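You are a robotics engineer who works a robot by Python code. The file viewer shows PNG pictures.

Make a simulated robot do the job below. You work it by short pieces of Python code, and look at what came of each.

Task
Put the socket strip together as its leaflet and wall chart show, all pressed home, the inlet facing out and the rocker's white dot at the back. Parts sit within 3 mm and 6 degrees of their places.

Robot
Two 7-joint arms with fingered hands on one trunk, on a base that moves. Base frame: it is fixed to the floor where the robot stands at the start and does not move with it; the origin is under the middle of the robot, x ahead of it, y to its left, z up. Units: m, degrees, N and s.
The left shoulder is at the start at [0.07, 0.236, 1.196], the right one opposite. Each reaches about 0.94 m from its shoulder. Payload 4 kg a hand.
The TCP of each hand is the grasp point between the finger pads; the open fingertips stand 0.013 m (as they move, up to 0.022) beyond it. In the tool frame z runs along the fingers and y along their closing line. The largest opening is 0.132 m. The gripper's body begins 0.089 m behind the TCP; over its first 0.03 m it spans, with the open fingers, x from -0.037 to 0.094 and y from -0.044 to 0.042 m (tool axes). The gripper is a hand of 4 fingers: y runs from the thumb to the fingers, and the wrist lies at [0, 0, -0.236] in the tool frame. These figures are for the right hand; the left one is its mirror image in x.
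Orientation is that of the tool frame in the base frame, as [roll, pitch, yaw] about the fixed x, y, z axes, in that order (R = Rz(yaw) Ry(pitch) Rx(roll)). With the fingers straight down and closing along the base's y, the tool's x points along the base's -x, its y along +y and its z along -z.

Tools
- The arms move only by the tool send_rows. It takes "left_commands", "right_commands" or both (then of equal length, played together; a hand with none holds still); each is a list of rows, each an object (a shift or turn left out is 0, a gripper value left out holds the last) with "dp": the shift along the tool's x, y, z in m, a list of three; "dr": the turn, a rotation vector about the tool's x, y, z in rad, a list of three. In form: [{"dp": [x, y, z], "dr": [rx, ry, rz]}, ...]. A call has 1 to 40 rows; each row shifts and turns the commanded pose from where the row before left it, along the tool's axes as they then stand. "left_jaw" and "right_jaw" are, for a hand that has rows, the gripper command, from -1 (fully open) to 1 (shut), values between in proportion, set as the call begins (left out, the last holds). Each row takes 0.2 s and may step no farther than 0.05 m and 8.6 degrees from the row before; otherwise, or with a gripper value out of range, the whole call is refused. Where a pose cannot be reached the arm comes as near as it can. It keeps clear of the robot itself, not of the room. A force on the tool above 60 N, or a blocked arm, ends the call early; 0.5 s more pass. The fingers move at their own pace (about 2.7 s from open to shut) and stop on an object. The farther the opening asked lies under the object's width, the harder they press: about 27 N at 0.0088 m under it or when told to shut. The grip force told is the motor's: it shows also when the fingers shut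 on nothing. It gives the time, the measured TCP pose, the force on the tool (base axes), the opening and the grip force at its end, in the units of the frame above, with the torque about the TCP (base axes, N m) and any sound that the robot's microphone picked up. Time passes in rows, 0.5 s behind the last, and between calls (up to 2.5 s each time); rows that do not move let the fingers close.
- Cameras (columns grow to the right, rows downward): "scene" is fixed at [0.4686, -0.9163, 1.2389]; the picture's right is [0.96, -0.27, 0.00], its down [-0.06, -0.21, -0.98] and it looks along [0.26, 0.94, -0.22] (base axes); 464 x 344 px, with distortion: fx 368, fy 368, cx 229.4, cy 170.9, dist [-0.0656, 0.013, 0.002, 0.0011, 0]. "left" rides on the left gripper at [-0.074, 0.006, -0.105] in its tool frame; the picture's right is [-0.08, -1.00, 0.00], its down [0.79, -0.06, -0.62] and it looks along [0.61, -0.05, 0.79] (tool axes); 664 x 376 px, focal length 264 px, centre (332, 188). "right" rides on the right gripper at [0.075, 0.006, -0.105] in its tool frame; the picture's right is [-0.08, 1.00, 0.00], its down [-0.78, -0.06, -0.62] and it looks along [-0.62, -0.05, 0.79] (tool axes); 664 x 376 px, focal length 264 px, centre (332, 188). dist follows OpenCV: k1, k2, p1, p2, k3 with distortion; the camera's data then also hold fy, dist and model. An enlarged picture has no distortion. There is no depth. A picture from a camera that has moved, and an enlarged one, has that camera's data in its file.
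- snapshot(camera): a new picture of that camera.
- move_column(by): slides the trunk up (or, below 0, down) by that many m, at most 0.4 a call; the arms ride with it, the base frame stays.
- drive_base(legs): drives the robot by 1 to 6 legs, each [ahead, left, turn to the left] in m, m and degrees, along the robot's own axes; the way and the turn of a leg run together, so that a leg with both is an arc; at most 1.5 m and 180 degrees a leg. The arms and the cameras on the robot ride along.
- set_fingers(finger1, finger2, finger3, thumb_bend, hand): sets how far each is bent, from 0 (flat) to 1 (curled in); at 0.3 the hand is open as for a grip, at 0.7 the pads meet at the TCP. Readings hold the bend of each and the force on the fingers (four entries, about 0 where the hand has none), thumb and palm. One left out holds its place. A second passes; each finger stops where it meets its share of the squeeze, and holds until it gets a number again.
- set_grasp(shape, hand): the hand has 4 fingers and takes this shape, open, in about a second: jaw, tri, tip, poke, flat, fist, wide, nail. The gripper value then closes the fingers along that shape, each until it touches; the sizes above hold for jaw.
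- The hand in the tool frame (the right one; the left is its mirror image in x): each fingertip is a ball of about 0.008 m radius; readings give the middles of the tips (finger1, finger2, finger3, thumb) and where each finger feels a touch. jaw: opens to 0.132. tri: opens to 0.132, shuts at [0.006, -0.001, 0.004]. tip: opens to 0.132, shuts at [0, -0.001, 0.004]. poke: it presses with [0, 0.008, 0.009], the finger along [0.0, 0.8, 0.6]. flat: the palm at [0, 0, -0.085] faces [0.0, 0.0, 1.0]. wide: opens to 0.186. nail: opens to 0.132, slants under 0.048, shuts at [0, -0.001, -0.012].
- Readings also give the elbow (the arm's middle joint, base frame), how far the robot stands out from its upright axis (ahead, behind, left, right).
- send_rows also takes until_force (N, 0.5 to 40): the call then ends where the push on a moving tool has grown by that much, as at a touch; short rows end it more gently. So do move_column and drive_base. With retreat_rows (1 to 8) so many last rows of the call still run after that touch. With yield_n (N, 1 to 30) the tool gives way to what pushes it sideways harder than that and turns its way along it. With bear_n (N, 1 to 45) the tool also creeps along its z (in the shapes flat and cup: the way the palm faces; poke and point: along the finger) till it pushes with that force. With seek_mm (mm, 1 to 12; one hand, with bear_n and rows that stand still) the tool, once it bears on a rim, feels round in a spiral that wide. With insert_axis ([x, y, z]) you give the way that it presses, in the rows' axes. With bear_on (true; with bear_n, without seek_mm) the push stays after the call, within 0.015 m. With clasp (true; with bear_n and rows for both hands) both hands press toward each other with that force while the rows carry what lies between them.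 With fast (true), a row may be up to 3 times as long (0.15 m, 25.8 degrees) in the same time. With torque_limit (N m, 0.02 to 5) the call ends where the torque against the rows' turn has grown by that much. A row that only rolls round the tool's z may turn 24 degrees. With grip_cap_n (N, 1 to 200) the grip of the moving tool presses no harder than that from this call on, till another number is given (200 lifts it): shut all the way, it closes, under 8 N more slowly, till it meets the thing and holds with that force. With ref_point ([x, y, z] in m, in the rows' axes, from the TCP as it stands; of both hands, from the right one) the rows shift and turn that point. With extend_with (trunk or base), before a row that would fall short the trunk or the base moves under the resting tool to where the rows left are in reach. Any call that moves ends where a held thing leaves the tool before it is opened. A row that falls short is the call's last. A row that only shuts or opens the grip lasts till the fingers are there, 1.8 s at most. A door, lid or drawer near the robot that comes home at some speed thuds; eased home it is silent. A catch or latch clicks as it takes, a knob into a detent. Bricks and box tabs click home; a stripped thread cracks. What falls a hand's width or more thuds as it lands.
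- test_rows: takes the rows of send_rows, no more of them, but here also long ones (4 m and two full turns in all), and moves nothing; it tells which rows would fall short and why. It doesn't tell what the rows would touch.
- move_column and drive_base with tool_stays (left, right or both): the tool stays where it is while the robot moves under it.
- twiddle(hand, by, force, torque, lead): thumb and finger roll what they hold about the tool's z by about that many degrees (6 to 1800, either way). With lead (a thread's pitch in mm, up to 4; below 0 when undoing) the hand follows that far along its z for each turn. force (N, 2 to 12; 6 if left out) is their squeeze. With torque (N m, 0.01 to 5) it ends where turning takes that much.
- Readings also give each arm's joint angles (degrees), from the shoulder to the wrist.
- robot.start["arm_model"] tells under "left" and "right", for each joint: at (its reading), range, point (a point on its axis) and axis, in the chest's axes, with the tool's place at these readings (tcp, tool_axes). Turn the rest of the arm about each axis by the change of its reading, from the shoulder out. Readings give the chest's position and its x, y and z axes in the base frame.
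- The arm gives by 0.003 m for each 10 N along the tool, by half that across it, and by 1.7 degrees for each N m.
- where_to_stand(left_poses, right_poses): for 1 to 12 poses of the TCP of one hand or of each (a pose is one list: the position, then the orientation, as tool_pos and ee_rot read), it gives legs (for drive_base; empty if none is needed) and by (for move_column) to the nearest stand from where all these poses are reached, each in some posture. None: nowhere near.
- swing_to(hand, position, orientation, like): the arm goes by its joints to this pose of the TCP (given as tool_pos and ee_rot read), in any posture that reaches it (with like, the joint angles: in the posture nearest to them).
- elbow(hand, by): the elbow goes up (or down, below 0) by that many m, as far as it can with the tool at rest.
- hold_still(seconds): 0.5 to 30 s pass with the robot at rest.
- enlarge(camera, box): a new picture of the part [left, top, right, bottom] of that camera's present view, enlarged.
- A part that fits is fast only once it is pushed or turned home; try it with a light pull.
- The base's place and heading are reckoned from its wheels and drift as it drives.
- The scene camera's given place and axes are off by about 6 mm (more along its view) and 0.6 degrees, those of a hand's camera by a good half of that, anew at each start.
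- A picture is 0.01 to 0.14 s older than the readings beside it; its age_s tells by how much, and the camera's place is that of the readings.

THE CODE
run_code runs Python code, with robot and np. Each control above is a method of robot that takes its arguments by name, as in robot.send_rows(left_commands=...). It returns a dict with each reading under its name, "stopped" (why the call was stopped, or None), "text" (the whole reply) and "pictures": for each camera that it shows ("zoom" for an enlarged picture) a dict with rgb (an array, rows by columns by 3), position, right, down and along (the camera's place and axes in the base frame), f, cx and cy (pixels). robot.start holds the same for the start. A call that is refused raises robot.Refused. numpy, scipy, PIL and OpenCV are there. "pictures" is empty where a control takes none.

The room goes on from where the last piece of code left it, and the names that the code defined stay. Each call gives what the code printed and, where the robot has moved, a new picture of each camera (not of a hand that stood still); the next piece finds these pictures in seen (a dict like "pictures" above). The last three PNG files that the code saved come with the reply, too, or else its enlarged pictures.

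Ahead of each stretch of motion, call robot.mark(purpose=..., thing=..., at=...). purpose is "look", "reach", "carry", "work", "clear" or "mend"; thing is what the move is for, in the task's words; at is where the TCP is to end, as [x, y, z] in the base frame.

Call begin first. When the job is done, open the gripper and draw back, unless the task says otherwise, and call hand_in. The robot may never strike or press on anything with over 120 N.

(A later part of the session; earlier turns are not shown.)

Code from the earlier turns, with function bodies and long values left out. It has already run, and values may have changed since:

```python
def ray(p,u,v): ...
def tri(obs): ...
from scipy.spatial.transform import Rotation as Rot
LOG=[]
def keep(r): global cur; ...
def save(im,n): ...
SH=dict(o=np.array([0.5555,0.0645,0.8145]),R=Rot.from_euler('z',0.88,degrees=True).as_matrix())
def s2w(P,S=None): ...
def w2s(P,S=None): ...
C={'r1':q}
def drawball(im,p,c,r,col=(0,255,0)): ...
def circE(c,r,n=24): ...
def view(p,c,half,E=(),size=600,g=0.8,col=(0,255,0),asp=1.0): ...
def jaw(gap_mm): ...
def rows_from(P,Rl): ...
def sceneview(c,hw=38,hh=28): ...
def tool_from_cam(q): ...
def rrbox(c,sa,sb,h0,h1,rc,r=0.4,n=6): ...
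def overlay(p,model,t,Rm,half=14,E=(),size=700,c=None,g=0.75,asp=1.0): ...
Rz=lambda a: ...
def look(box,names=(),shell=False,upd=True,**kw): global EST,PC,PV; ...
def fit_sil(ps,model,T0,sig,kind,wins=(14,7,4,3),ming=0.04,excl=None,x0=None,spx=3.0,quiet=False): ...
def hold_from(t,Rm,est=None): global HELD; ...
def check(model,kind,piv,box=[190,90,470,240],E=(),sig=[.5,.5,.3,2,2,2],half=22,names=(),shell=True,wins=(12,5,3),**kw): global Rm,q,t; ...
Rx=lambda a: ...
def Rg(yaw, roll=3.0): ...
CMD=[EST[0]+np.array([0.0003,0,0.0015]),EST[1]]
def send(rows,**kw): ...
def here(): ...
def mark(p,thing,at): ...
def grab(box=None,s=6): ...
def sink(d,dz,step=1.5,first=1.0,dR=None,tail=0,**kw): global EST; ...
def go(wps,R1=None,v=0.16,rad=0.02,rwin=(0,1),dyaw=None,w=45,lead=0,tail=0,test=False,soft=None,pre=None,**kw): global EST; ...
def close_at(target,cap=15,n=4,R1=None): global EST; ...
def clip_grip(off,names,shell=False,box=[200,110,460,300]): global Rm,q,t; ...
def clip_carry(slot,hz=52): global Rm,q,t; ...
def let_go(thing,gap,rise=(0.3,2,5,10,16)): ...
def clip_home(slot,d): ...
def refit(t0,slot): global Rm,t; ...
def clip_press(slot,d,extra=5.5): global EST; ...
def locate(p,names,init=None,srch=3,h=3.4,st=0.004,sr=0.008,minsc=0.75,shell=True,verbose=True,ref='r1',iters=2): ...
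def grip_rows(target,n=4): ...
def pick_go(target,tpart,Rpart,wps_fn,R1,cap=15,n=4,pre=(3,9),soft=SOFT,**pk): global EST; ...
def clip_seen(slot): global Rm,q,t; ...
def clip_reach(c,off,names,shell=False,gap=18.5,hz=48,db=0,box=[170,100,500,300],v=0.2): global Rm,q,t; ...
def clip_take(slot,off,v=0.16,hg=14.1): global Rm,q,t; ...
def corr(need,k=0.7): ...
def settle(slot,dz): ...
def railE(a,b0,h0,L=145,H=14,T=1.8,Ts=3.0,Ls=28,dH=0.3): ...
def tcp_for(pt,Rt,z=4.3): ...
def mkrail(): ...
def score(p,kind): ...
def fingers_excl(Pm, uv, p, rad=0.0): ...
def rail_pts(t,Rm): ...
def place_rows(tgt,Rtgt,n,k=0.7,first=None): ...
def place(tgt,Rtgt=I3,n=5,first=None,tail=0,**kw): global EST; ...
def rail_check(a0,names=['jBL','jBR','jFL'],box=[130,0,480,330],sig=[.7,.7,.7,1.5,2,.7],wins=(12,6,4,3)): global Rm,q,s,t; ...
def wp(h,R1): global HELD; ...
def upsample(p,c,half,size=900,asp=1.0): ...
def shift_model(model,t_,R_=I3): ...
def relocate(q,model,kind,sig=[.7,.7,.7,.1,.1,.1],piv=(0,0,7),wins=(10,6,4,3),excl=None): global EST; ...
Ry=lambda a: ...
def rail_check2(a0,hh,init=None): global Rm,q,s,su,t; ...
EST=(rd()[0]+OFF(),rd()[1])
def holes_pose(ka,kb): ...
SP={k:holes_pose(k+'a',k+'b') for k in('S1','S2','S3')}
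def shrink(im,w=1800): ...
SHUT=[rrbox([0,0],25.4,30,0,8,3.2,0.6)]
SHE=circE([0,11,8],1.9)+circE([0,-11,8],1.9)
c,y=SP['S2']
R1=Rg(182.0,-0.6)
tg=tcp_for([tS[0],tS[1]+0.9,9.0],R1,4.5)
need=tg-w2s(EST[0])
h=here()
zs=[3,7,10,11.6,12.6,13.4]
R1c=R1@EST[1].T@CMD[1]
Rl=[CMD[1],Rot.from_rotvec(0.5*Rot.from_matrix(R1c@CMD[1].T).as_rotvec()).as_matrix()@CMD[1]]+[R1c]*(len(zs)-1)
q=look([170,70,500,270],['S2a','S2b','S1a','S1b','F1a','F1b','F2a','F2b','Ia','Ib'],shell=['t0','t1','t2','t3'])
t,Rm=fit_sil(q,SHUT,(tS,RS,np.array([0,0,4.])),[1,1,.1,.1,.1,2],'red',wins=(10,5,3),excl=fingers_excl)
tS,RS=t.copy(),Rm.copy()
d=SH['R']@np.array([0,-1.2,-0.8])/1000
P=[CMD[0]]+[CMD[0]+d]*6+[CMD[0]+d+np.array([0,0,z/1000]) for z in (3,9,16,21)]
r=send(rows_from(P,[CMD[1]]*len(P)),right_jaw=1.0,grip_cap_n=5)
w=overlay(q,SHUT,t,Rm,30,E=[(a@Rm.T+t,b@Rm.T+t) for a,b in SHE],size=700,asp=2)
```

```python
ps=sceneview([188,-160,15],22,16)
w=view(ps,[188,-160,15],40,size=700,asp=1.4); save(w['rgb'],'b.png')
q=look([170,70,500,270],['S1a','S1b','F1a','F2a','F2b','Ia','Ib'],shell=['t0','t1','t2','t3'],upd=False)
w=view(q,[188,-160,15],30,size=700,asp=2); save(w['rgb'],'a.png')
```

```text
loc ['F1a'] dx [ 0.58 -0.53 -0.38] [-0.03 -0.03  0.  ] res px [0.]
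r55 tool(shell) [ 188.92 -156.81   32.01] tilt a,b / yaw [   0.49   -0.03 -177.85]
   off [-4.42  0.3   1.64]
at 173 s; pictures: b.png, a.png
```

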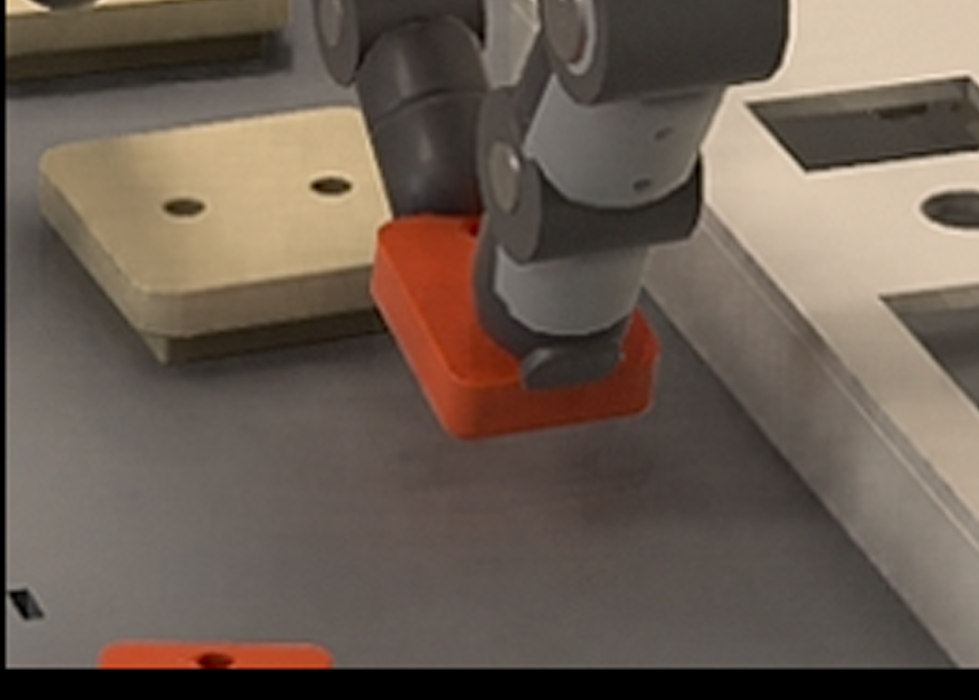

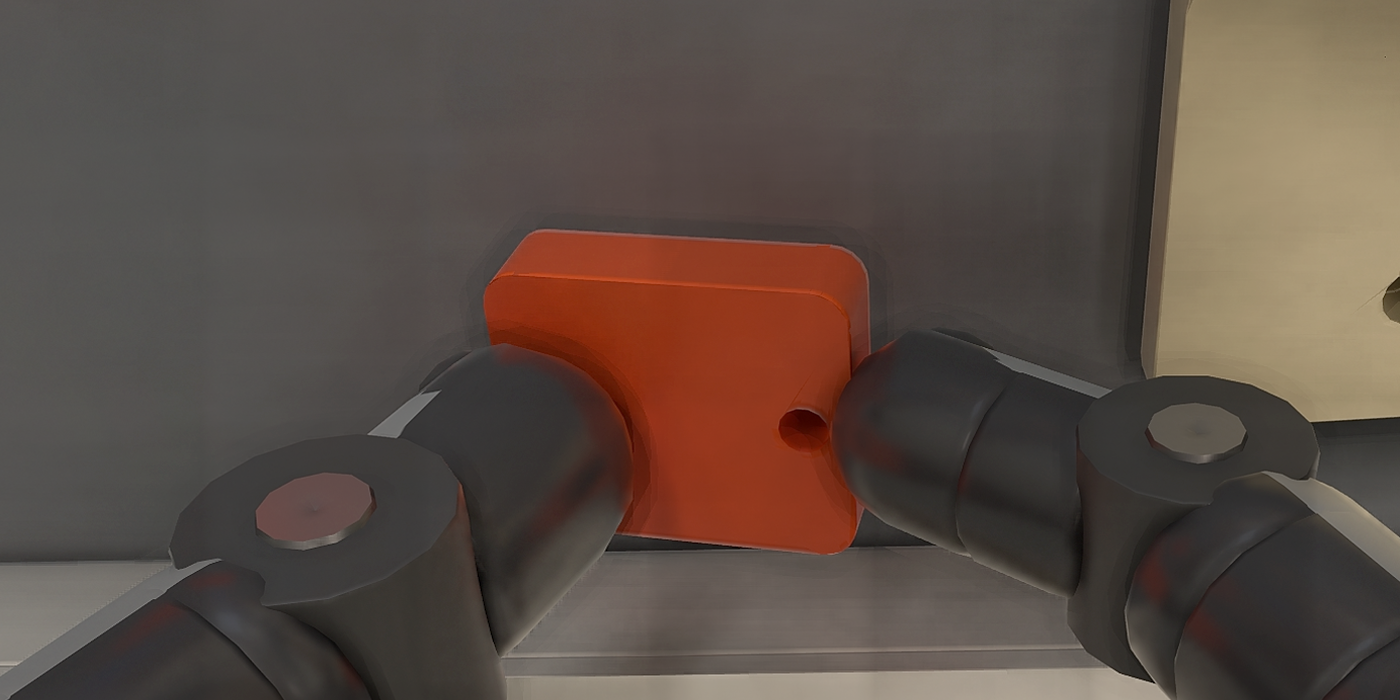

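```python
q=C['r54']
t,Rm=fit_sil(q,SHUT,(np.array([188.6,-160,16.]),Rz(2)@Rx(16),np.array([0,0,4.])),[2,3,3,8,5,4],'red',wins=(40,20,10,5,3),excl=fingers_excl)
w=overlay(q,SHUT,t,Rm,30,E=[(a@Rm.T+t,b@Rm.T+t) for a,b in SHE],size=700,asp=2); save(w['rgb'],'a.png')
w=overlay(ps,SHUT,t,Rm,30,size=700,asp=1.4); save(w['rgb'],'b.png')
print('lowest',(SHUT[0][0]@Rm.T+t)[:,2].min()-0.6, here())
t2,Rm2=fit_sil(C['r55'],SHUT,(t,Rm,np.array([0,0,4.])),[2,3,3,8,5,4],'red',wins=(10,5,3),excl=fingers_excl)
```

```text
fit n 157 med res 0.18 x [ 0.06 -0.1   0.91 -0.96  2.43  1.   -0.23] -> t [ 188.48 -160.16   16.89] rot [15.15  2.47  2.98]
lowest 12.703724740061082 [ 189.4117 -160.0759   32.6988]
 fit n 159 med res 0.18 x [ 0.13  0.29  0.08  0.2   0.07  0.37 -0.43] -> t [ 188.6  -159.86   16.98] rot [15.35  2.53  3.36]
at 173 s; pictures: a.png, b.png
```

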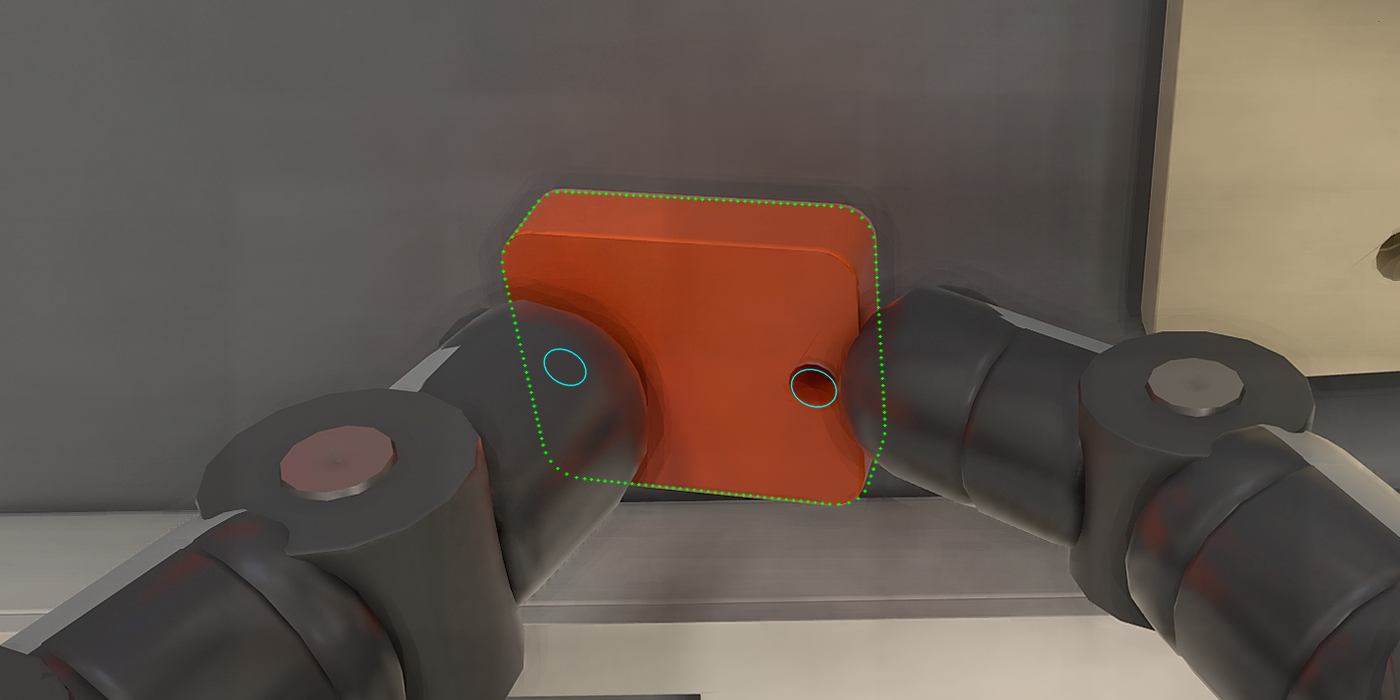

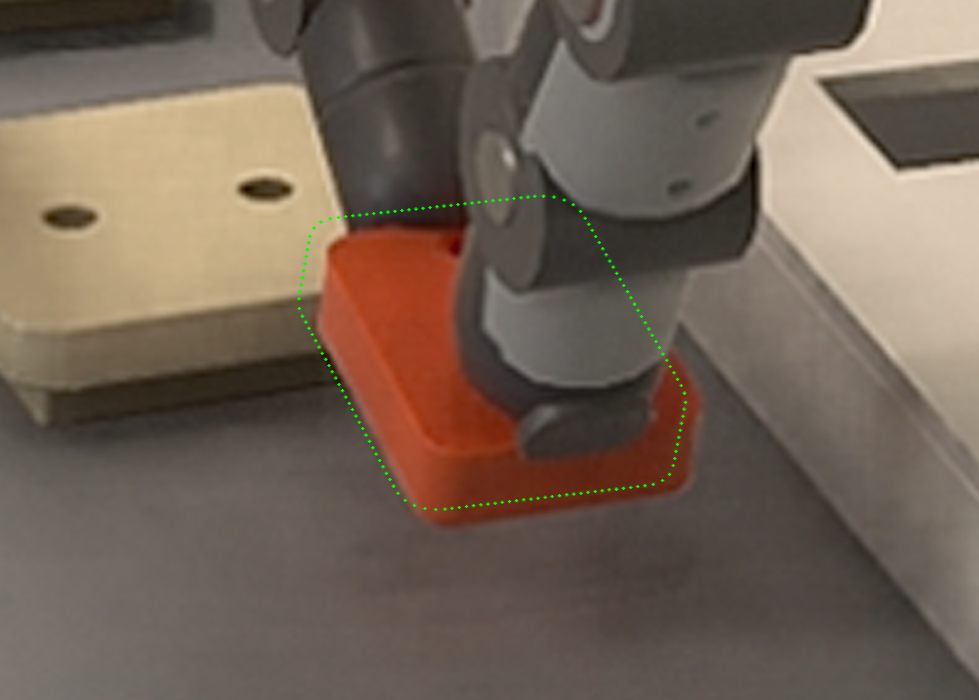

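```python
h=here(); mark('mend','red shutter',h+[0,0,-14.3])
zs=[4,9,12.3,13.7,14.3]
P=[CMD[0]]+[s2w(h+[0,0,-z]) for z in zs]
r=send(rows_from(P,[CMD[1]]*len(P))); print(r['right_fingertips'],r.get('right_touch'))
h=here(); P=[CMD[0]]+[s2w(h+[0,0,z]) for z in (-0.2,-0.2,2,7,13)]
r=send(rows_from(P,[CMD[1]]*len(P)),right_jaw=jaw(36)); print(r['right_fingertips'],r.get('right_touch'),here())
q=look([170,70,500,270],['S1a','S1b','F1a','F1b','F2a','F2b','Ia','Ib'],shell=['t0','t1','t2','t3'])
t,Rm=fit_sil(q,SHUT,(tS,RS,np.array([0,0,4.])),[3,3,.1,.1,.1,5],'red',wins=(40,20,10,5,3),excl=fingers_excl)
w=overlay(q,SHUT,t,Rm,30,E=[(a@Rm.T+t,b@Rm.T+t) for a,b in SHE],size=700,asp=2); save(w['rgb'],'a.png')
```

```text
t 173.8 | F [0.1, 0.1, -0.5] T [-0.03, 0.01, -0.01] gap 0.0178 grip 4.9 ff [0.1, 3.3, 0.1, 0.1, 3.8, 0.0] | heard [] | stop None
[[0.0226, 0.0869, -0.0006], [-0.0004, 0.0158, 0.004], [-0.0233, 0.0867, 0.0004], [-0.0004, -0.0179, 0.0035]] [None, [-0.0007, 0.0091, 0.0064], None, [-0.0001, -0.0188, 0.0142]]
t 176.3 | F [0.4, 0.6, 0.9] T [0.0, -0.01, 0.01] gap 0.0359 grip 0.2 ff [0.1, 0.1, 0.0, 0.0, 0.0, 0.0] | heard [] | stop None
[[0.0231, 0.1004, -0.0095], [-0.0001, 0.0257, 0.0047], [-0.0227, 0.1023, -0.0112], [-0.0003, -0.0287, 0.0047]] None [ 189.4117 -160.0759   31.3988]
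loc ['F1a', 'F1b'] dx [ 1.63 -0.4  -0.73] [-0.1   0.03 -0.19] res px [1.2 4.5]
r56 tool(shell) [ 188.12 -158.12   31.24] tilt a,b / yaw [   0.44   -0.22 -178.02]
   off [-4.64  1.24  1.89]
 fit n 267 med res 0.30 x [-0.14 -1.29  0.01 -0.    0.01 -0.55  1.35] -> t [ 189.06 -160.92   -1.77] rot [-0.01  0.03  1.53]
at 176 s; pictures: scene, right, a.png
```

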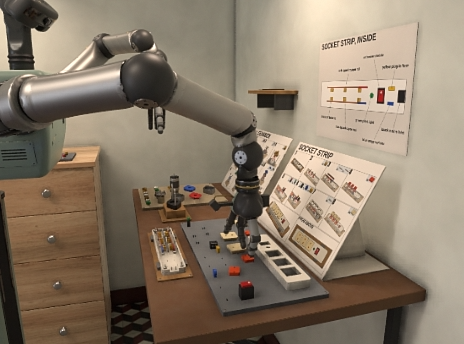

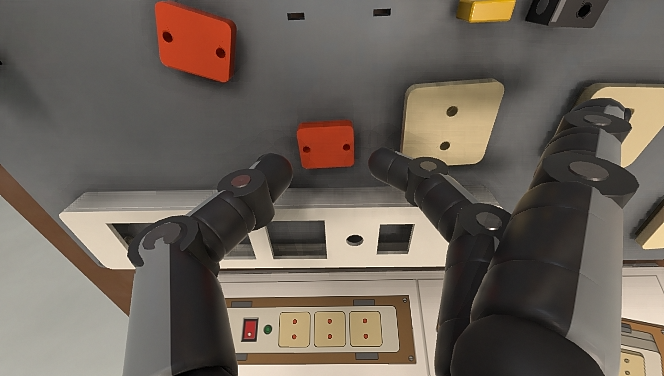

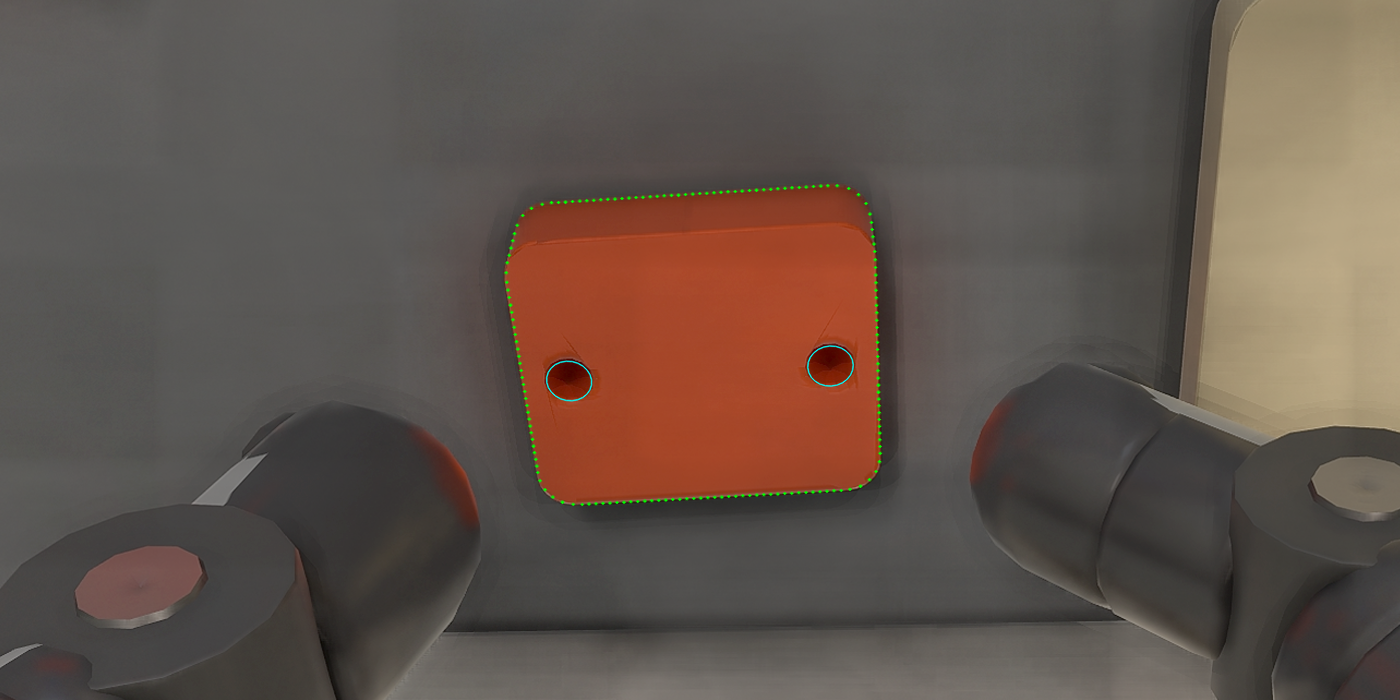

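```python
tS,RS=t.copy(),Rm.copy()
mark('mend','red shutter',[189,-160,8])
r=keep(robot.set_grasp(shape='nail',hand='right')); print(r['right_fingertips'],r['right_finger_gap'])
h=here(); zs=np.linspace(0,1,11)[1:]
P=[CMD[0]]+[s2w(h+np.array([0.3,-1.5,0])*z+[0,0,-6*z*z]) for z in zs]
r=send(rows_from(P,[CMD[1]]*len(P)),right_jaw=jaw(39),grip_cap_n=15); print(r['right_fingertips'],r['right_bend'],here())
q=look([130,70,500,300],['S1a','S1b','F1a','F2a','F2b','Ia','Ib'],shell=['t0','t1','t2','t3'])
t,Rm=fit_sil(q,SHUT,(tS,RS,np.array([0,0,4.])),[3,3,.1,.1,.1,5],'red',wins=(20,10,5,3),excl=fingers_excl)
w=overlay(q,SHUT,t,Rm,40,E=[(a@Rm.T+t,b@Rm.T+t) for a,b in SHE],size=800,asp=2)
for j,rr in((1,0.0081),(3,0.0097)): drawball(w['rgb'],w,EST[0]+EST[1]@np.array(cur['right_fingertips'][j]),rr)
save(w['rgb'],'a.png')
ps=sceneview([188,-160,22],22,16)
w=view(ps,[188,-160,22],35,size=700,asp=1.4)
for j,rr in((1,0.0081),(3,0.0097)): drawball(w['rgb'],w,EST[0]+EST[1]@np.array(cur['right_fingertips'][j]),rr)
save(w['rgb'],'b.png')
```

```text
[[0.0236, 0.1031, -0.0127], [-0.0001, 0.0734, 0.0059], [-0.0227, 0.1023, -0.0112], [-0.0003, -0.0714, 0.0052]] 0.1246
t 182.0 | F [0.2, -0.1, -0.1] T [-0.03, 0.0, 0.0] gap 0.0395 grip 0.0 ff [0.0, 0.1, 0.0, 0.1, 0.0, 0.0] | heard [] | stop None
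[[0.0236, 0.1031, -0.0127], [-0.0006, 0.027, -0.0114], [-0.0227, 0.1023, -0.0112], [0.0001, -0.0297, -0.0136]] [0.01, 0.62, 0.01, 0.44] [ 189.7117 -161.5759   25.3988]
loc ['F1a'] dx [ 1.6  -0.35 -0.51] [-0.02 -0.04 -0.  ] res px [0.]
r57 tool(shell) [ 189.22 -157.89   25.24] tilt a,b / yaw [   0.43   -0.16 -177.78]
   off [-4.33  1.35  1.85]
 fit n 275 med res 0.27 x [ 0.23  0.42  0.01 -0.    0.01  0.2   0.96] -> t [ 189.29 -160.5    -1.77] rot [-0.01  0.04  1.73]
at 182 s; pictures: scene, right, a.png, b.png
```

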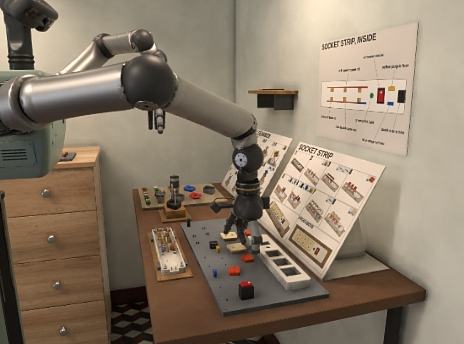

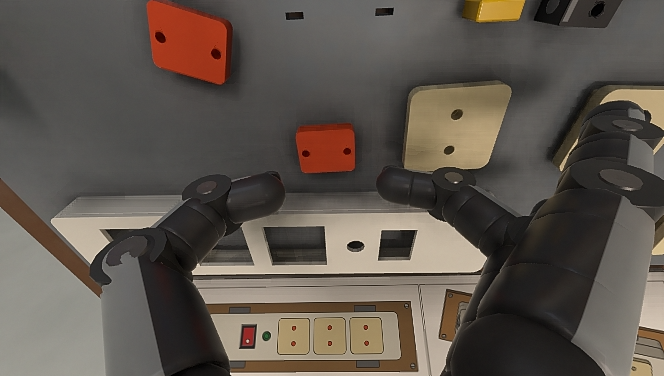

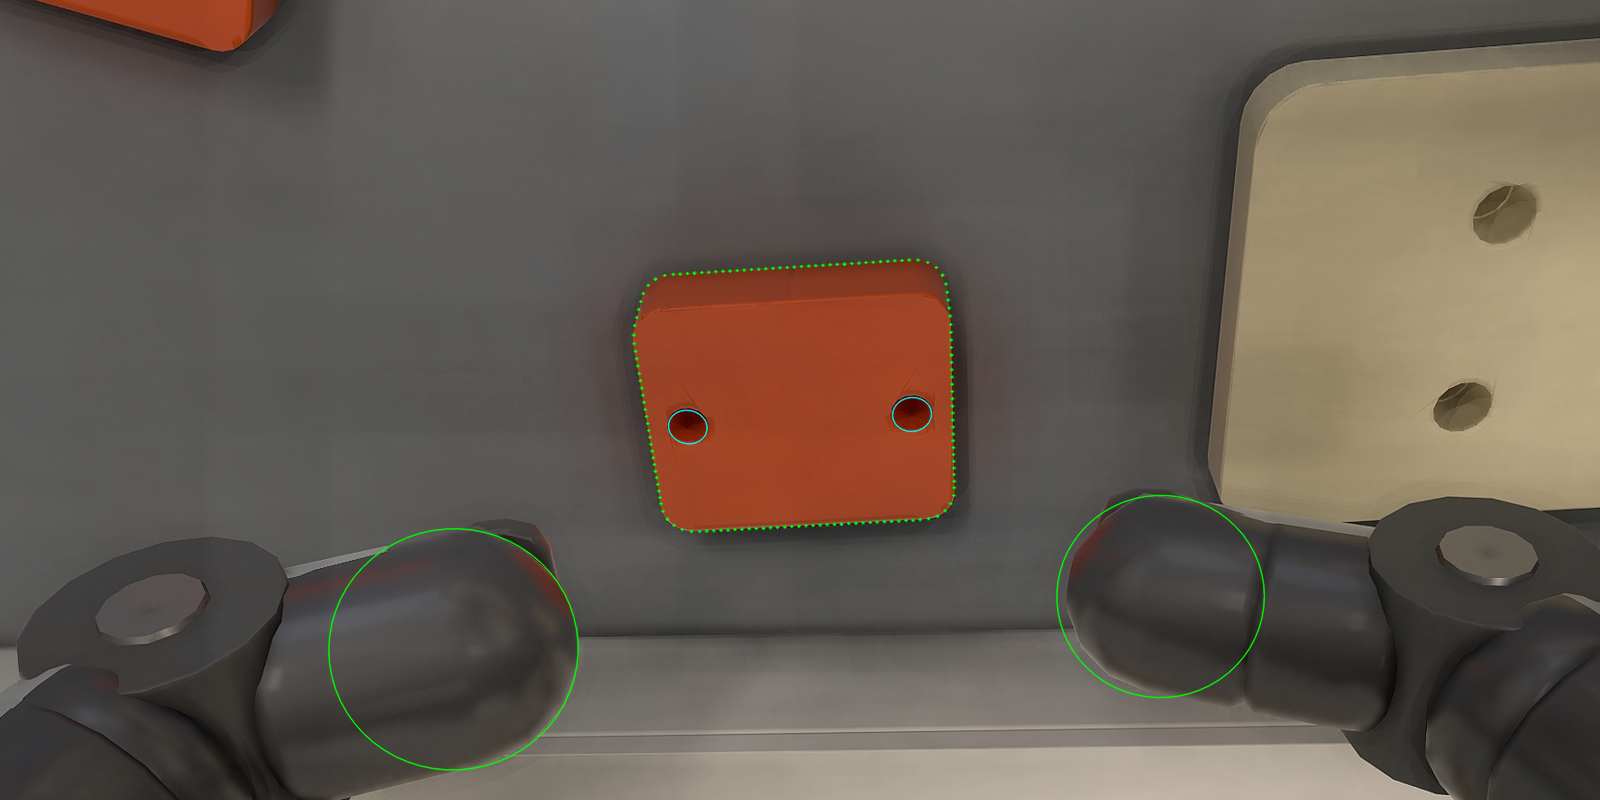

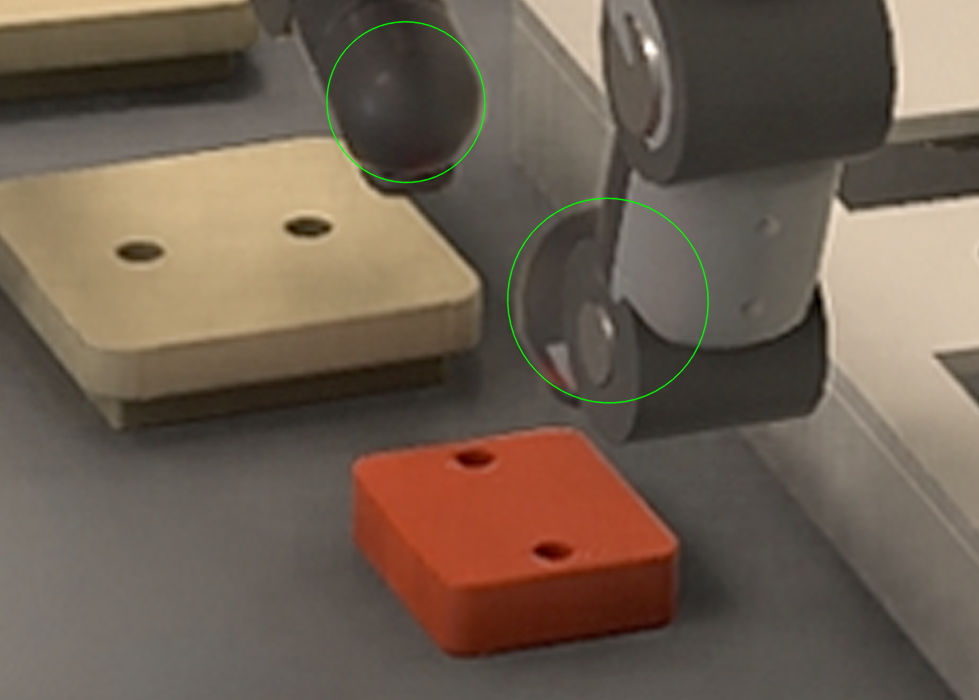

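```python
for l in LOG:
    if l['right_grip_force']>1:
        F=l.get('right_mean force',l['right_contact_force'])
        print(l['time_s'],'z',l['right_tool_pos'][2],'Fz',F[2],'gap',l['right_finger_gap'],'grip',l['right_grip_force'],'ff',l['right_finger forces'][1],l['right_finger forces'][4],'touch',[None if x is None else [round(v*1000,1) for v in x[1:]] for x in (l.get('right_touch') or [None]*4)[1::2]],'tips',[[round(v*1000,1) for v in x[1:]] for x in l['right_fingertips'][1::2]],l['right_bend'][0],l.get('heard',''))
```

```text
9.0 z 0.8287 Fz 0.17 gap 0.0063 grip 15.3 ff 14.0 14.1 touch [[5.3, 5.1], [-4.7, 3.6]] tips [[9.9, 5.0], [-12.0, 3.5]] 0.1 
10.8 z 0.8376 Fz -0.2 gap 0.0063 grip 15.7 ff 14.0 14.1 touch [[5.2, 4.5], [-4.8, 4.5]] tips [[9.9, 5.0], [-12.0, 3.5]] 0.25 
12.6 z 0.8347 Fz 0.6 gap 0.0063 grip 14.8 ff 14.7 14.9 touch [[5.7, 5.4], [-5.2, 3.6]] tips [[9.9, 5.0], [-12.0, 3.5]] 0.25 
15.0 z 0.8336 Fz -0.7 gap 0.0064 grip 15.4 ff 15.1 15.1 touch [[5.8, 4.0], [-5.3, 4.2]] tips [[10.8, 5.5], [-12.0, 3.5]] 0.25 
17.0 z 0.8293 Fz 6.9 gap 0.0066 grip 14.9 ff 16.2 16.3 touch [[5.5, 4.9], [-5.3, 2.1]] tips [[10.8, 5.5], [-12.0, 3.5]] 0.25 snap
18.0 z 0.8292 Fz 3.02 gap 0.0066 grip 15.0 ff 15.7 15.3 touch [[5.8, 5.0], [-4.4, 3.0]] tips [[10.8, 5.5], [-12.0, 3.5]] 0.25 
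19.1 z 0.8321 Fz -5.07 gap 0.0063 grip 15.0 ff 12.8 12.8 touch [[5.1, 5.3], [-5.4, 5.5]] tips [[9.9, 5.7], [-12.0, 3.5]] 0.25 
24.6 z 0.8289 Fz 0.1 gap 0.0064 grip 15.0 ff 13.5 13.3 touch [[5.4, 6.3], [-4.3, 3.9]] tips [[9.8, 4.9], [-11.2, 3.6]] 0.14 
27.1 z 0.8402 Fz 0.2 gap 0.0036 grip 15.1 ff 14.3 9.5 touch [[6.5, 13.0], [-4.9, 9.1]] tips [[7.1, 4.9], [-6.6, 1.0]] 0.27 
30.1 z 0.8387 Fz -0.1 gap 0.0038 grip 14.9 ff 15.3 9.8 touch [[5.6, 12.9], [-3.5, 9.1]] tips [[7.1, 4.9], [-6.6, 1.0]] 0.27 
31.7 z 0.8275 Fz -0.5 gap 0.0038 grip 14.9 ff 15.5 9.6 touch [[6.2, 12.3], [-3.9, 9.0]] tips [[7.1, 4.9], [-6.6, 1.0]] 0.27 
38.1 z 0.8271 Fz 0.46 gap 0.0065 grip 15.0 ff 15.1 15.0 touch [[4.8, 4.9], [-4.8, 3.9]] tips [[10.3, 5.4], [-12.2, 3.2]] 0.13 
41.2 z 0.8377 Fz -0.2 gap 0.0064 grip 15.0 ff 14.9 14.9 touch [[6.0, 4.9], [-4.6, 3.9]] tips [[10.3, 5.4], [-12.2, 3.2]] 0.26 
43.3 z 0.8252 Fz 10.8 gap 0.0065 grip 14.5 ff 16.4 20.0 touch [[5.5, 4.2], [-6.2, 4.3]] tips [[11.3, 5.1], [-12.2, 3.2]] 0.26 snap
44.4 z 0.8287 Fz -1.79 gap 0.0064 grip 14.8 ff 15.2 13.9 touch [[6.3, 5.4], [-4.2, 2.7]] tips [[11.3, 5.1], [-12.2, 3.2]] 0.26 
55.0 z 0.8374 Fz -0.7 gap 0.0061 grip 14.6 ff 14.3 14.3 touch [[6.0, 5.0], [-4.8, 4.3]] tips [[11.2, 4.9], [-11.4, 3.4]] 0.19 
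57.4 z 0.8269 Fz 8.7 gap 0.0064 grip 14.7 ff 15.9 18.9 touch [[5.7, 4.1], [-5.7, 5.3]] tips [[11.2, 4.9], [-11.4, 3.4]] 0.19 snap
58.9 z 0.8307 Fz -4.53 gap 0.0053 grip 14.6 ff 13.5 12.0 touch [[6.3, 5.3], [-5.1, 3.9]] tips [[11.2, 4.9], [-12.2, 2.3]] 0.19 
70.1 z 0.8365 Fz 0.3 gap 0.0073 grip 14.7 ff 13.4 13.4 touch [[5.7, 4.0], [-4.1, 4.1]] tips [[11.1, 5.3], [-10.7, 2.4]] 0.27 
71.0 z 0.8352 Fz 0.1 gap 0.0073 grip 15.0 ff 13.5 13.5 touch [[6.0, 3.9], [-3.7, 4.4]] tips [[11.1, 5.3], [-10.7, 2.4]] 0.27 
73.1 z 0.8261 Fz 8.8 gap 0.0079 grip 15.2 ff 15.7 18.6 touch [[5.4, 4.0], [-6.1, 4.8]] tips [[10.9, 4.1], [-10.7, 2.4]] 0.27 snap
74.2 z 0.8282 Fz -3.27 gap 0.0075 grip 15.1 ff 13.9 13.5 touch [[6.7, 3.6], [-5.6, 4.0]] tips [[10.9, 4.1], [-10.7, 2.4]] 0.27 
86.6 z 0.8376 Fz -0.1 gap 0.0056 grip 14.9 ff 15.2 15.2 touch [[5.7, 4.6], [-5.2, 4.1]] tips [[9.8, 4.5], [-12.9, 3.7]] 0.27 
87.7 z 0.8358 Fz 0.1 gap 0.0056 grip 14.9 ff 15.2 15.4 touch [[6.4, 5.5], [-4.3, 4.0]] tips [[9.8, 4.5], [-12.9, 3.7]] 0.27 
90.0 z 0.8278 Fz 10.6 gap 0.0065 grip 14.4 ff 16.7 21.1 touch [[5.1, 3.3], [-7.5, 7.0]] tips [[9.6, 3.6], [-10.5, 2.3]] 0.27 snap
91.0 z 0.8285 Fz -4.52 gap 0.0061 grip 14.9 ff 14.5 13.4 touch [[4.0, 3.8], [-7.0, 3.0]] tips [[9.6, 3.6], [-11.9, 2.5]] 0.27 
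104.9 z 0.8375 Fz 0.6 gap 0.006 grip 14.8 ff 14.8 14.9 touch [[5.6, 5.0], [-4.1, 3.8]] tips [[11.1, 5.1], [-11.5, 3.1]] 0.19 
105.8 z 0.8359 Fz -0.7 gap 0.006 grip 14.4 ff 14.9 14.8 touch [[5.5, 5.4], [-3.4, 4.2]] tips [[11.1, 5.1], [-11.5, 3.1]] 0.19 
108.0 z 0.8258 Fz 11.1 gap 0.0063 grip 15.1 ff 16.8 21.4 touch [[7.4, 3.5], [-5.8, 6.6]] tips [[11.1, 5.1], [-11.5, 3.1]] 0.19 snap
109.1 z 0.8291 Fz -4.62 gap 0.0056 grip 15.2 ff 14.8 13.5 touch [[6.5, 4.2], [-3.4, 3.9]] tips [[11.1, 5.1], [-11.5, 3.1]] 0.19 
113.3 z 0.8431 Fz 0.6 gap 0.0002 grip 14.9 ff 0.0 0.1 touch [None, None] tips [[5.5, 5.6], [-7.4, 3.0]] 0.11 
115.5 z 0.8398 Fz 1.8 gap 0.0002 grip 15.2 ff 0.1 0.0 touch [None, None] tips [[4.0, 5.0], [-8.3, 2.9]] 0.26 
116.7 z 0.8403 Fz 1.2 gap 0.0002 grip 14.9 ff 0.0 0.1 touch [None, None] tips [[4.0, 5.0], [-8.3, 2.9]] 0.26 
118.8 z 0.837 Fz 3.6 gap 0.0002 grip 13.1 ff 0.1 0.0 touch [None, None] tips [[4.0, 5.0], [-8.3, 2.9]] 0.23 
130.5 z 0.8455 Fz -0.5 gap 0.0001 grip 12.1 ff 9.5 9.4 touch [[-0.3, 4.8], [-1.8, 2.8]] tips [[5.3, 4.0], [-7.9, 3.2]] 0.24 
132.2 z 0.8339 Fz -0.8 gap 0.0001 grip 11.9 ff 9.5 9.6 touch [[-0.2, 3.6], [-3.1, 3.1]] tips [[5.3, 4.0], [-7.9, 3.2]] 0.24 
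134.8 z 0.8299 Fz 0.9 gap 0.0001 grip 11.8 ff 11.4 9.7 touch [[1.0, 5.4], [-2.0, 2.8]] tips [[5.3, 4.0], [-7.9, 3.2]] 0.26 
144.3 z 0.8436 Fz -0.5 gap 0.0 grip 12.4 ff 9.7 9.8 touch [[0.5, 4.2], [-2.9, 3.7]] tips [[6.8, 5.0], [-8.6, 2.7]] 0.15 
146.6 z 0.8341 Fz 9.3 gap 0.0 grip 11.8 ff 12.5 13.4 touch [[1.0, 3.3], [-1.8, 4.3]] tips [[6.8, 5.0], [-7.5, 1.1]] 0.15 
147.7 z 0.8352 Fz 1.9 gap 0.0 grip 11.8 ff 11.3 11.7 touch [[0.7, 4.3], [-1.1, 4.3]] tips [[6.8, 5.0], [-7.5, 1.1]] 0.15 
148.3 z 0.8352 Fz -0.1 gap 0.0 grip 12.6 ff 10.6 10.6 touch [[1.4, 4.9], [-0.6, 3.9]] tips [[6.8, 5.0], [-7.5, 1.1]] 0.15 
149.4 z 0.8356 Fz -0.05 gap 0.0 grip 2.8 ff 2.9 2.9 touch [[0.6, 5.5], [-1.0, 4.5]] tips [[7.4, 5.7], [-8.3, 3.5]] 0.13 
150.1 z 0.8354 Fz 0.3 gap 0.0 grip 2.0 ff 1.8 1.8 touch [[0.2, 4.2], [-2.2, 3.4]] tips [[7.0, 5.3], [-9.2, 2.8]] 0.07 
164.1 z 0.839 Fz 23.1 gap 0.018 grip 1.9 ff 6.1 17.2 touch [[10.5, 13.4], [-17.2, 12.4]] tips [[12.2, 4.0], [-15.6, 1.7]] 0.08 
172.7 z 0.8454 Fz 0.7 gap 0.019 grip 4.9 ff 2.6 2.8 touch [[9.4, 5.8], [-18.5, 13.6]] tips [[15.8, 4.0], [-17.9, 3.5]] 0.15 
173.8 z 0.8318 Fz -0.5 gap 0.0178 grip 4.9 ff 3.3 3.8 touch [[9.1, 6.4], [-18.8, 14.2]] tips [[15.8, 4.0], [-17.9, 3.5]] 0.15
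at 182 s; pictures: none, as the robot has not moved
```

```python
def in_tool(wv,u,v,x,est):
    pos,Rt=est; o=Rt.T@(wv['position']-pos)*1000; d=Rt.T@ray(wv,u,v); return (o+d*(x-o[0])/d[0]).round(1)
w=view(C['r57'],[189,-158,35],62,size=900,asp=2); save(w['rgb'],'a.png'); w57=w
w=view(C['r53'],[189,-158,22],62,size=900,asp=2); save(w['rgb'],'b.png'); w53=w
ps=sceneview([188,-160,40],34,25)
w=view(ps,[188,-160,40],55,size=900,asp=1.3); save(w['rgb'],'c.png'); wsc=w
```

```text
at 182 s; pictures: a.png, b.png, c.png
```

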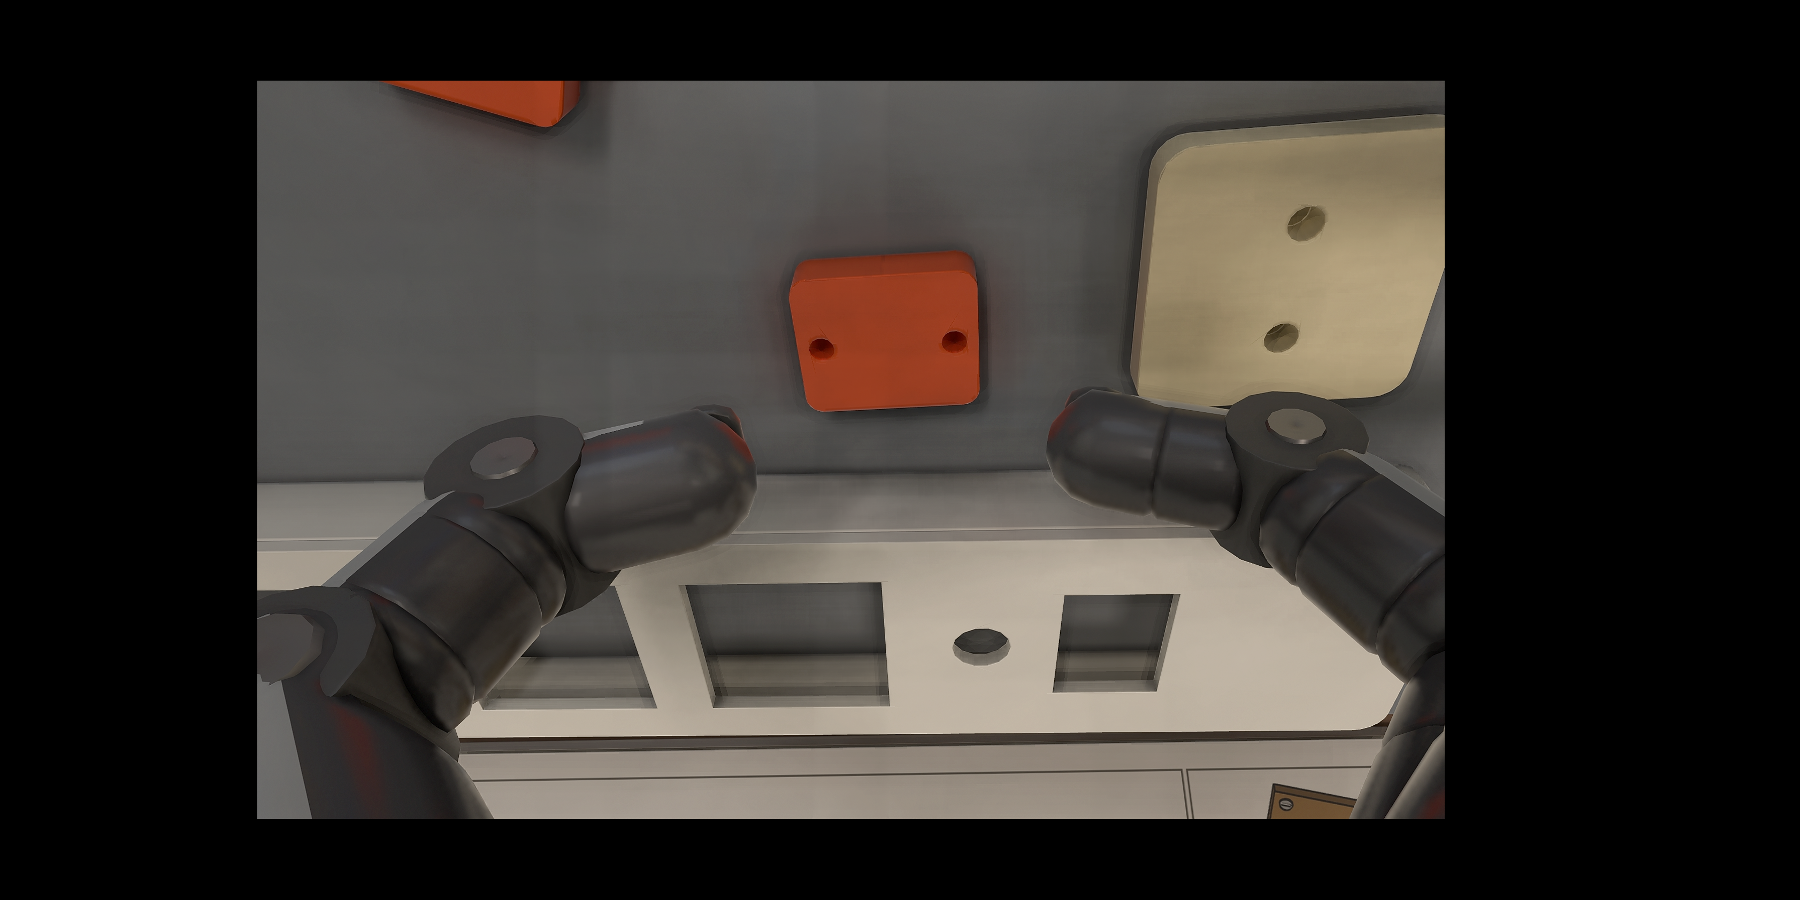

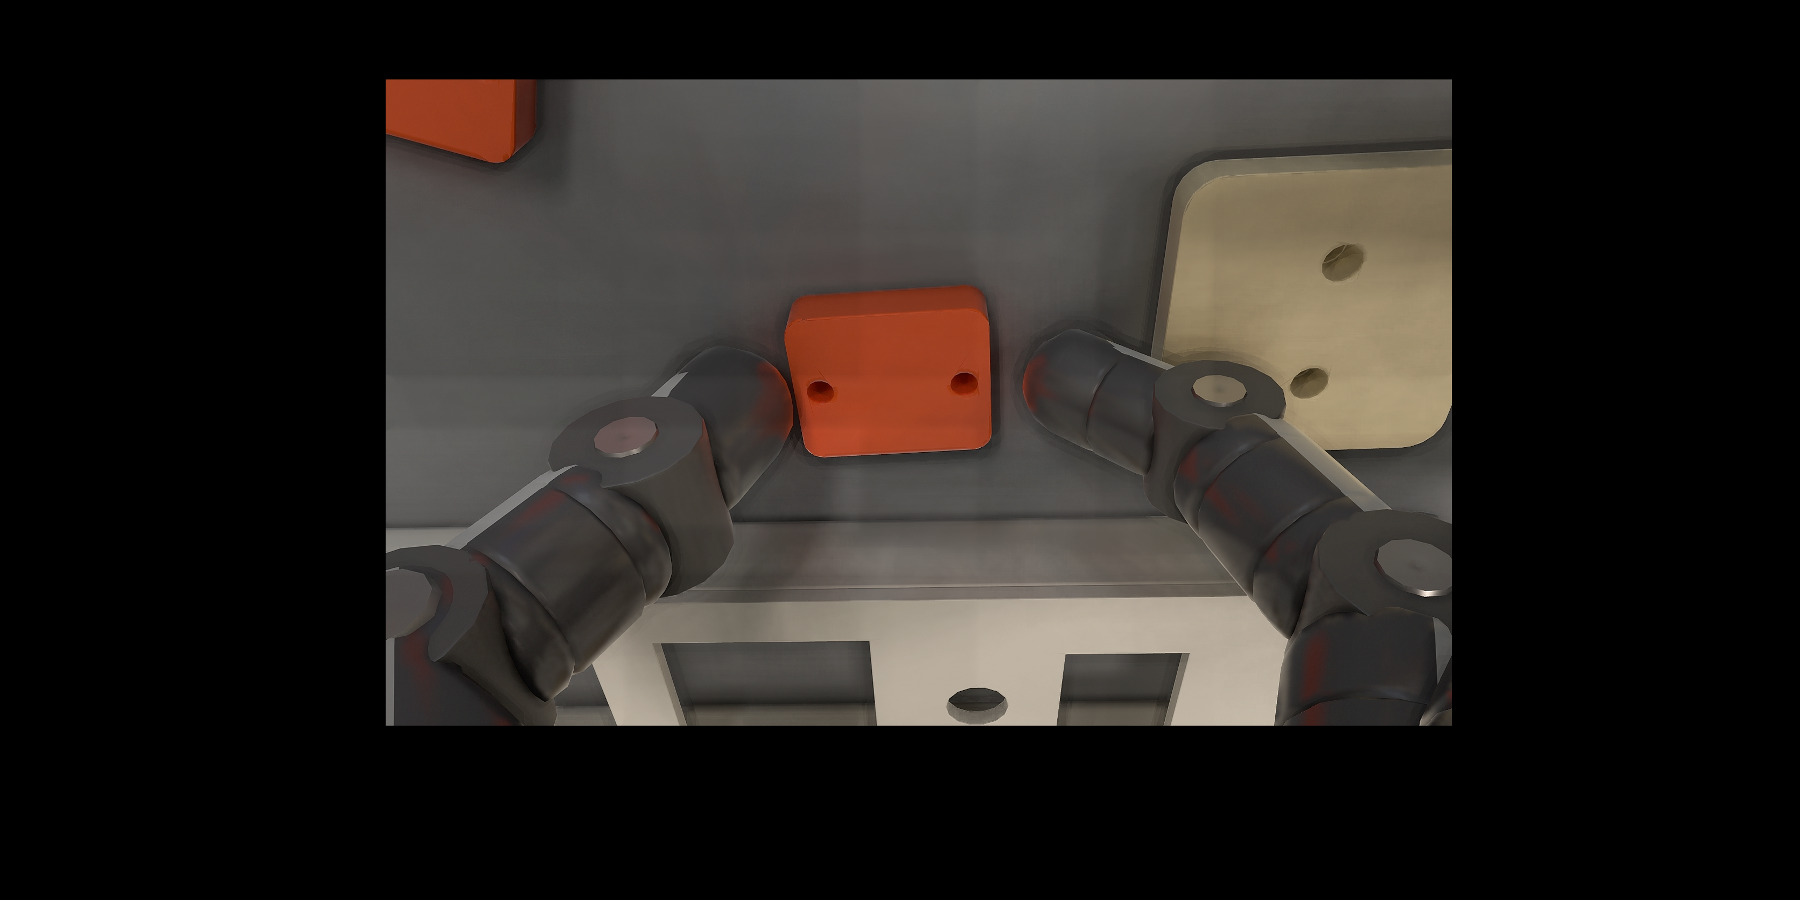

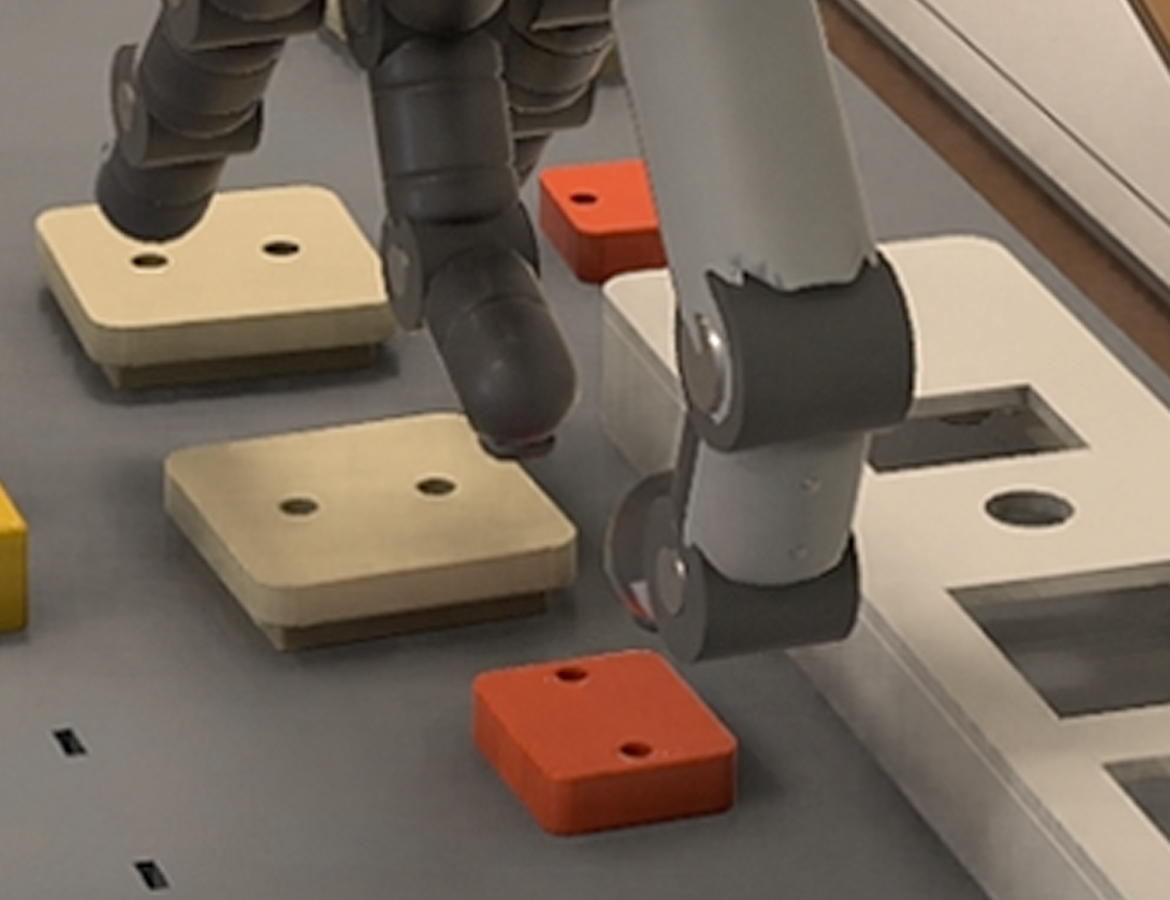

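```python
e57=tool_from_cam(C['r57']); e53=tool_from_cam(C['r53'])
def tri_tool(obs,est):
    X,res=tri(obs); return (est[1].T@(X-est[0])*1000).round(1),round(res[0]*2000,2)
print('thumb DIP disc',tri_tool([(w57,502,457),(wsc,668,578)],e57))
print('finger DIP disc',tri_tool([(w57,1296,425),(wsc,398,272)],e57))
for x in(10,12,14): print(x,'nail: th',in_tool(w57,502,457,x,e57),'fi',in_tool(w57,1296,425,x,e57),'| tip: th',in_tool(w53,625,436,x,e53),'fi',in_tool(w53,1219,390,x,e53))
for x in(3,5): print(x,'nail corners th',in_tool(w57,730,408,x,e57),in_tool(w57,700,407,x,e57),'fi',in_tool(w57,1072,391,x,e57),in_tool(w57,1105,389,x,e57))
print('finger nail corner',tri_tool([(w57,1072,391),(wsc,487,452)],e57))
```

```text
thumb DIP disc (array([  9.7, -49.3, -19.1]), np.float64(0.55))
finger DIP disc (array([  7.3,  48.6, -19.1]), np.float64(0.3))
10 nail: th [ 10.  -49.2 -19. ] fi [ 10.   46.9 -22.4] | tip: th [ 10.  -34.6 -15.8] fi [ 10.   39.8 -14. ]
12 nail: th [ 12.  -47.4 -21.7] fi [ 12.   45.6 -25. ] | tip: th [ 12.  -33.3 -18.7] fi [ 12.   38.7 -16.9]
14 nail: th [ 14.  -45.6 -24.4] fi [ 14.   44.2 -27.6] | tip: th [ 14.  -31.9 -21.5] fi [ 14.   37.6 -19.8]
3 nail corners th [  3.  -24.8  -0.8] [  3.  -29.4  -0.1] fi [ 3.  24.4 -2.1] [ 3.  29.1 -2.1]
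5 nail corners th [  5.  -23.9  -3.8] [  5.  -28.4  -3.1] fi [ 5.  23.9 -5. ] [ 5.  28.4 -5.1]
finger nail corner (array([ 4.3, 24.1, -4.1]), np.float64(0.22))
at 182 s; pictures: none, as the robot has not moved
```

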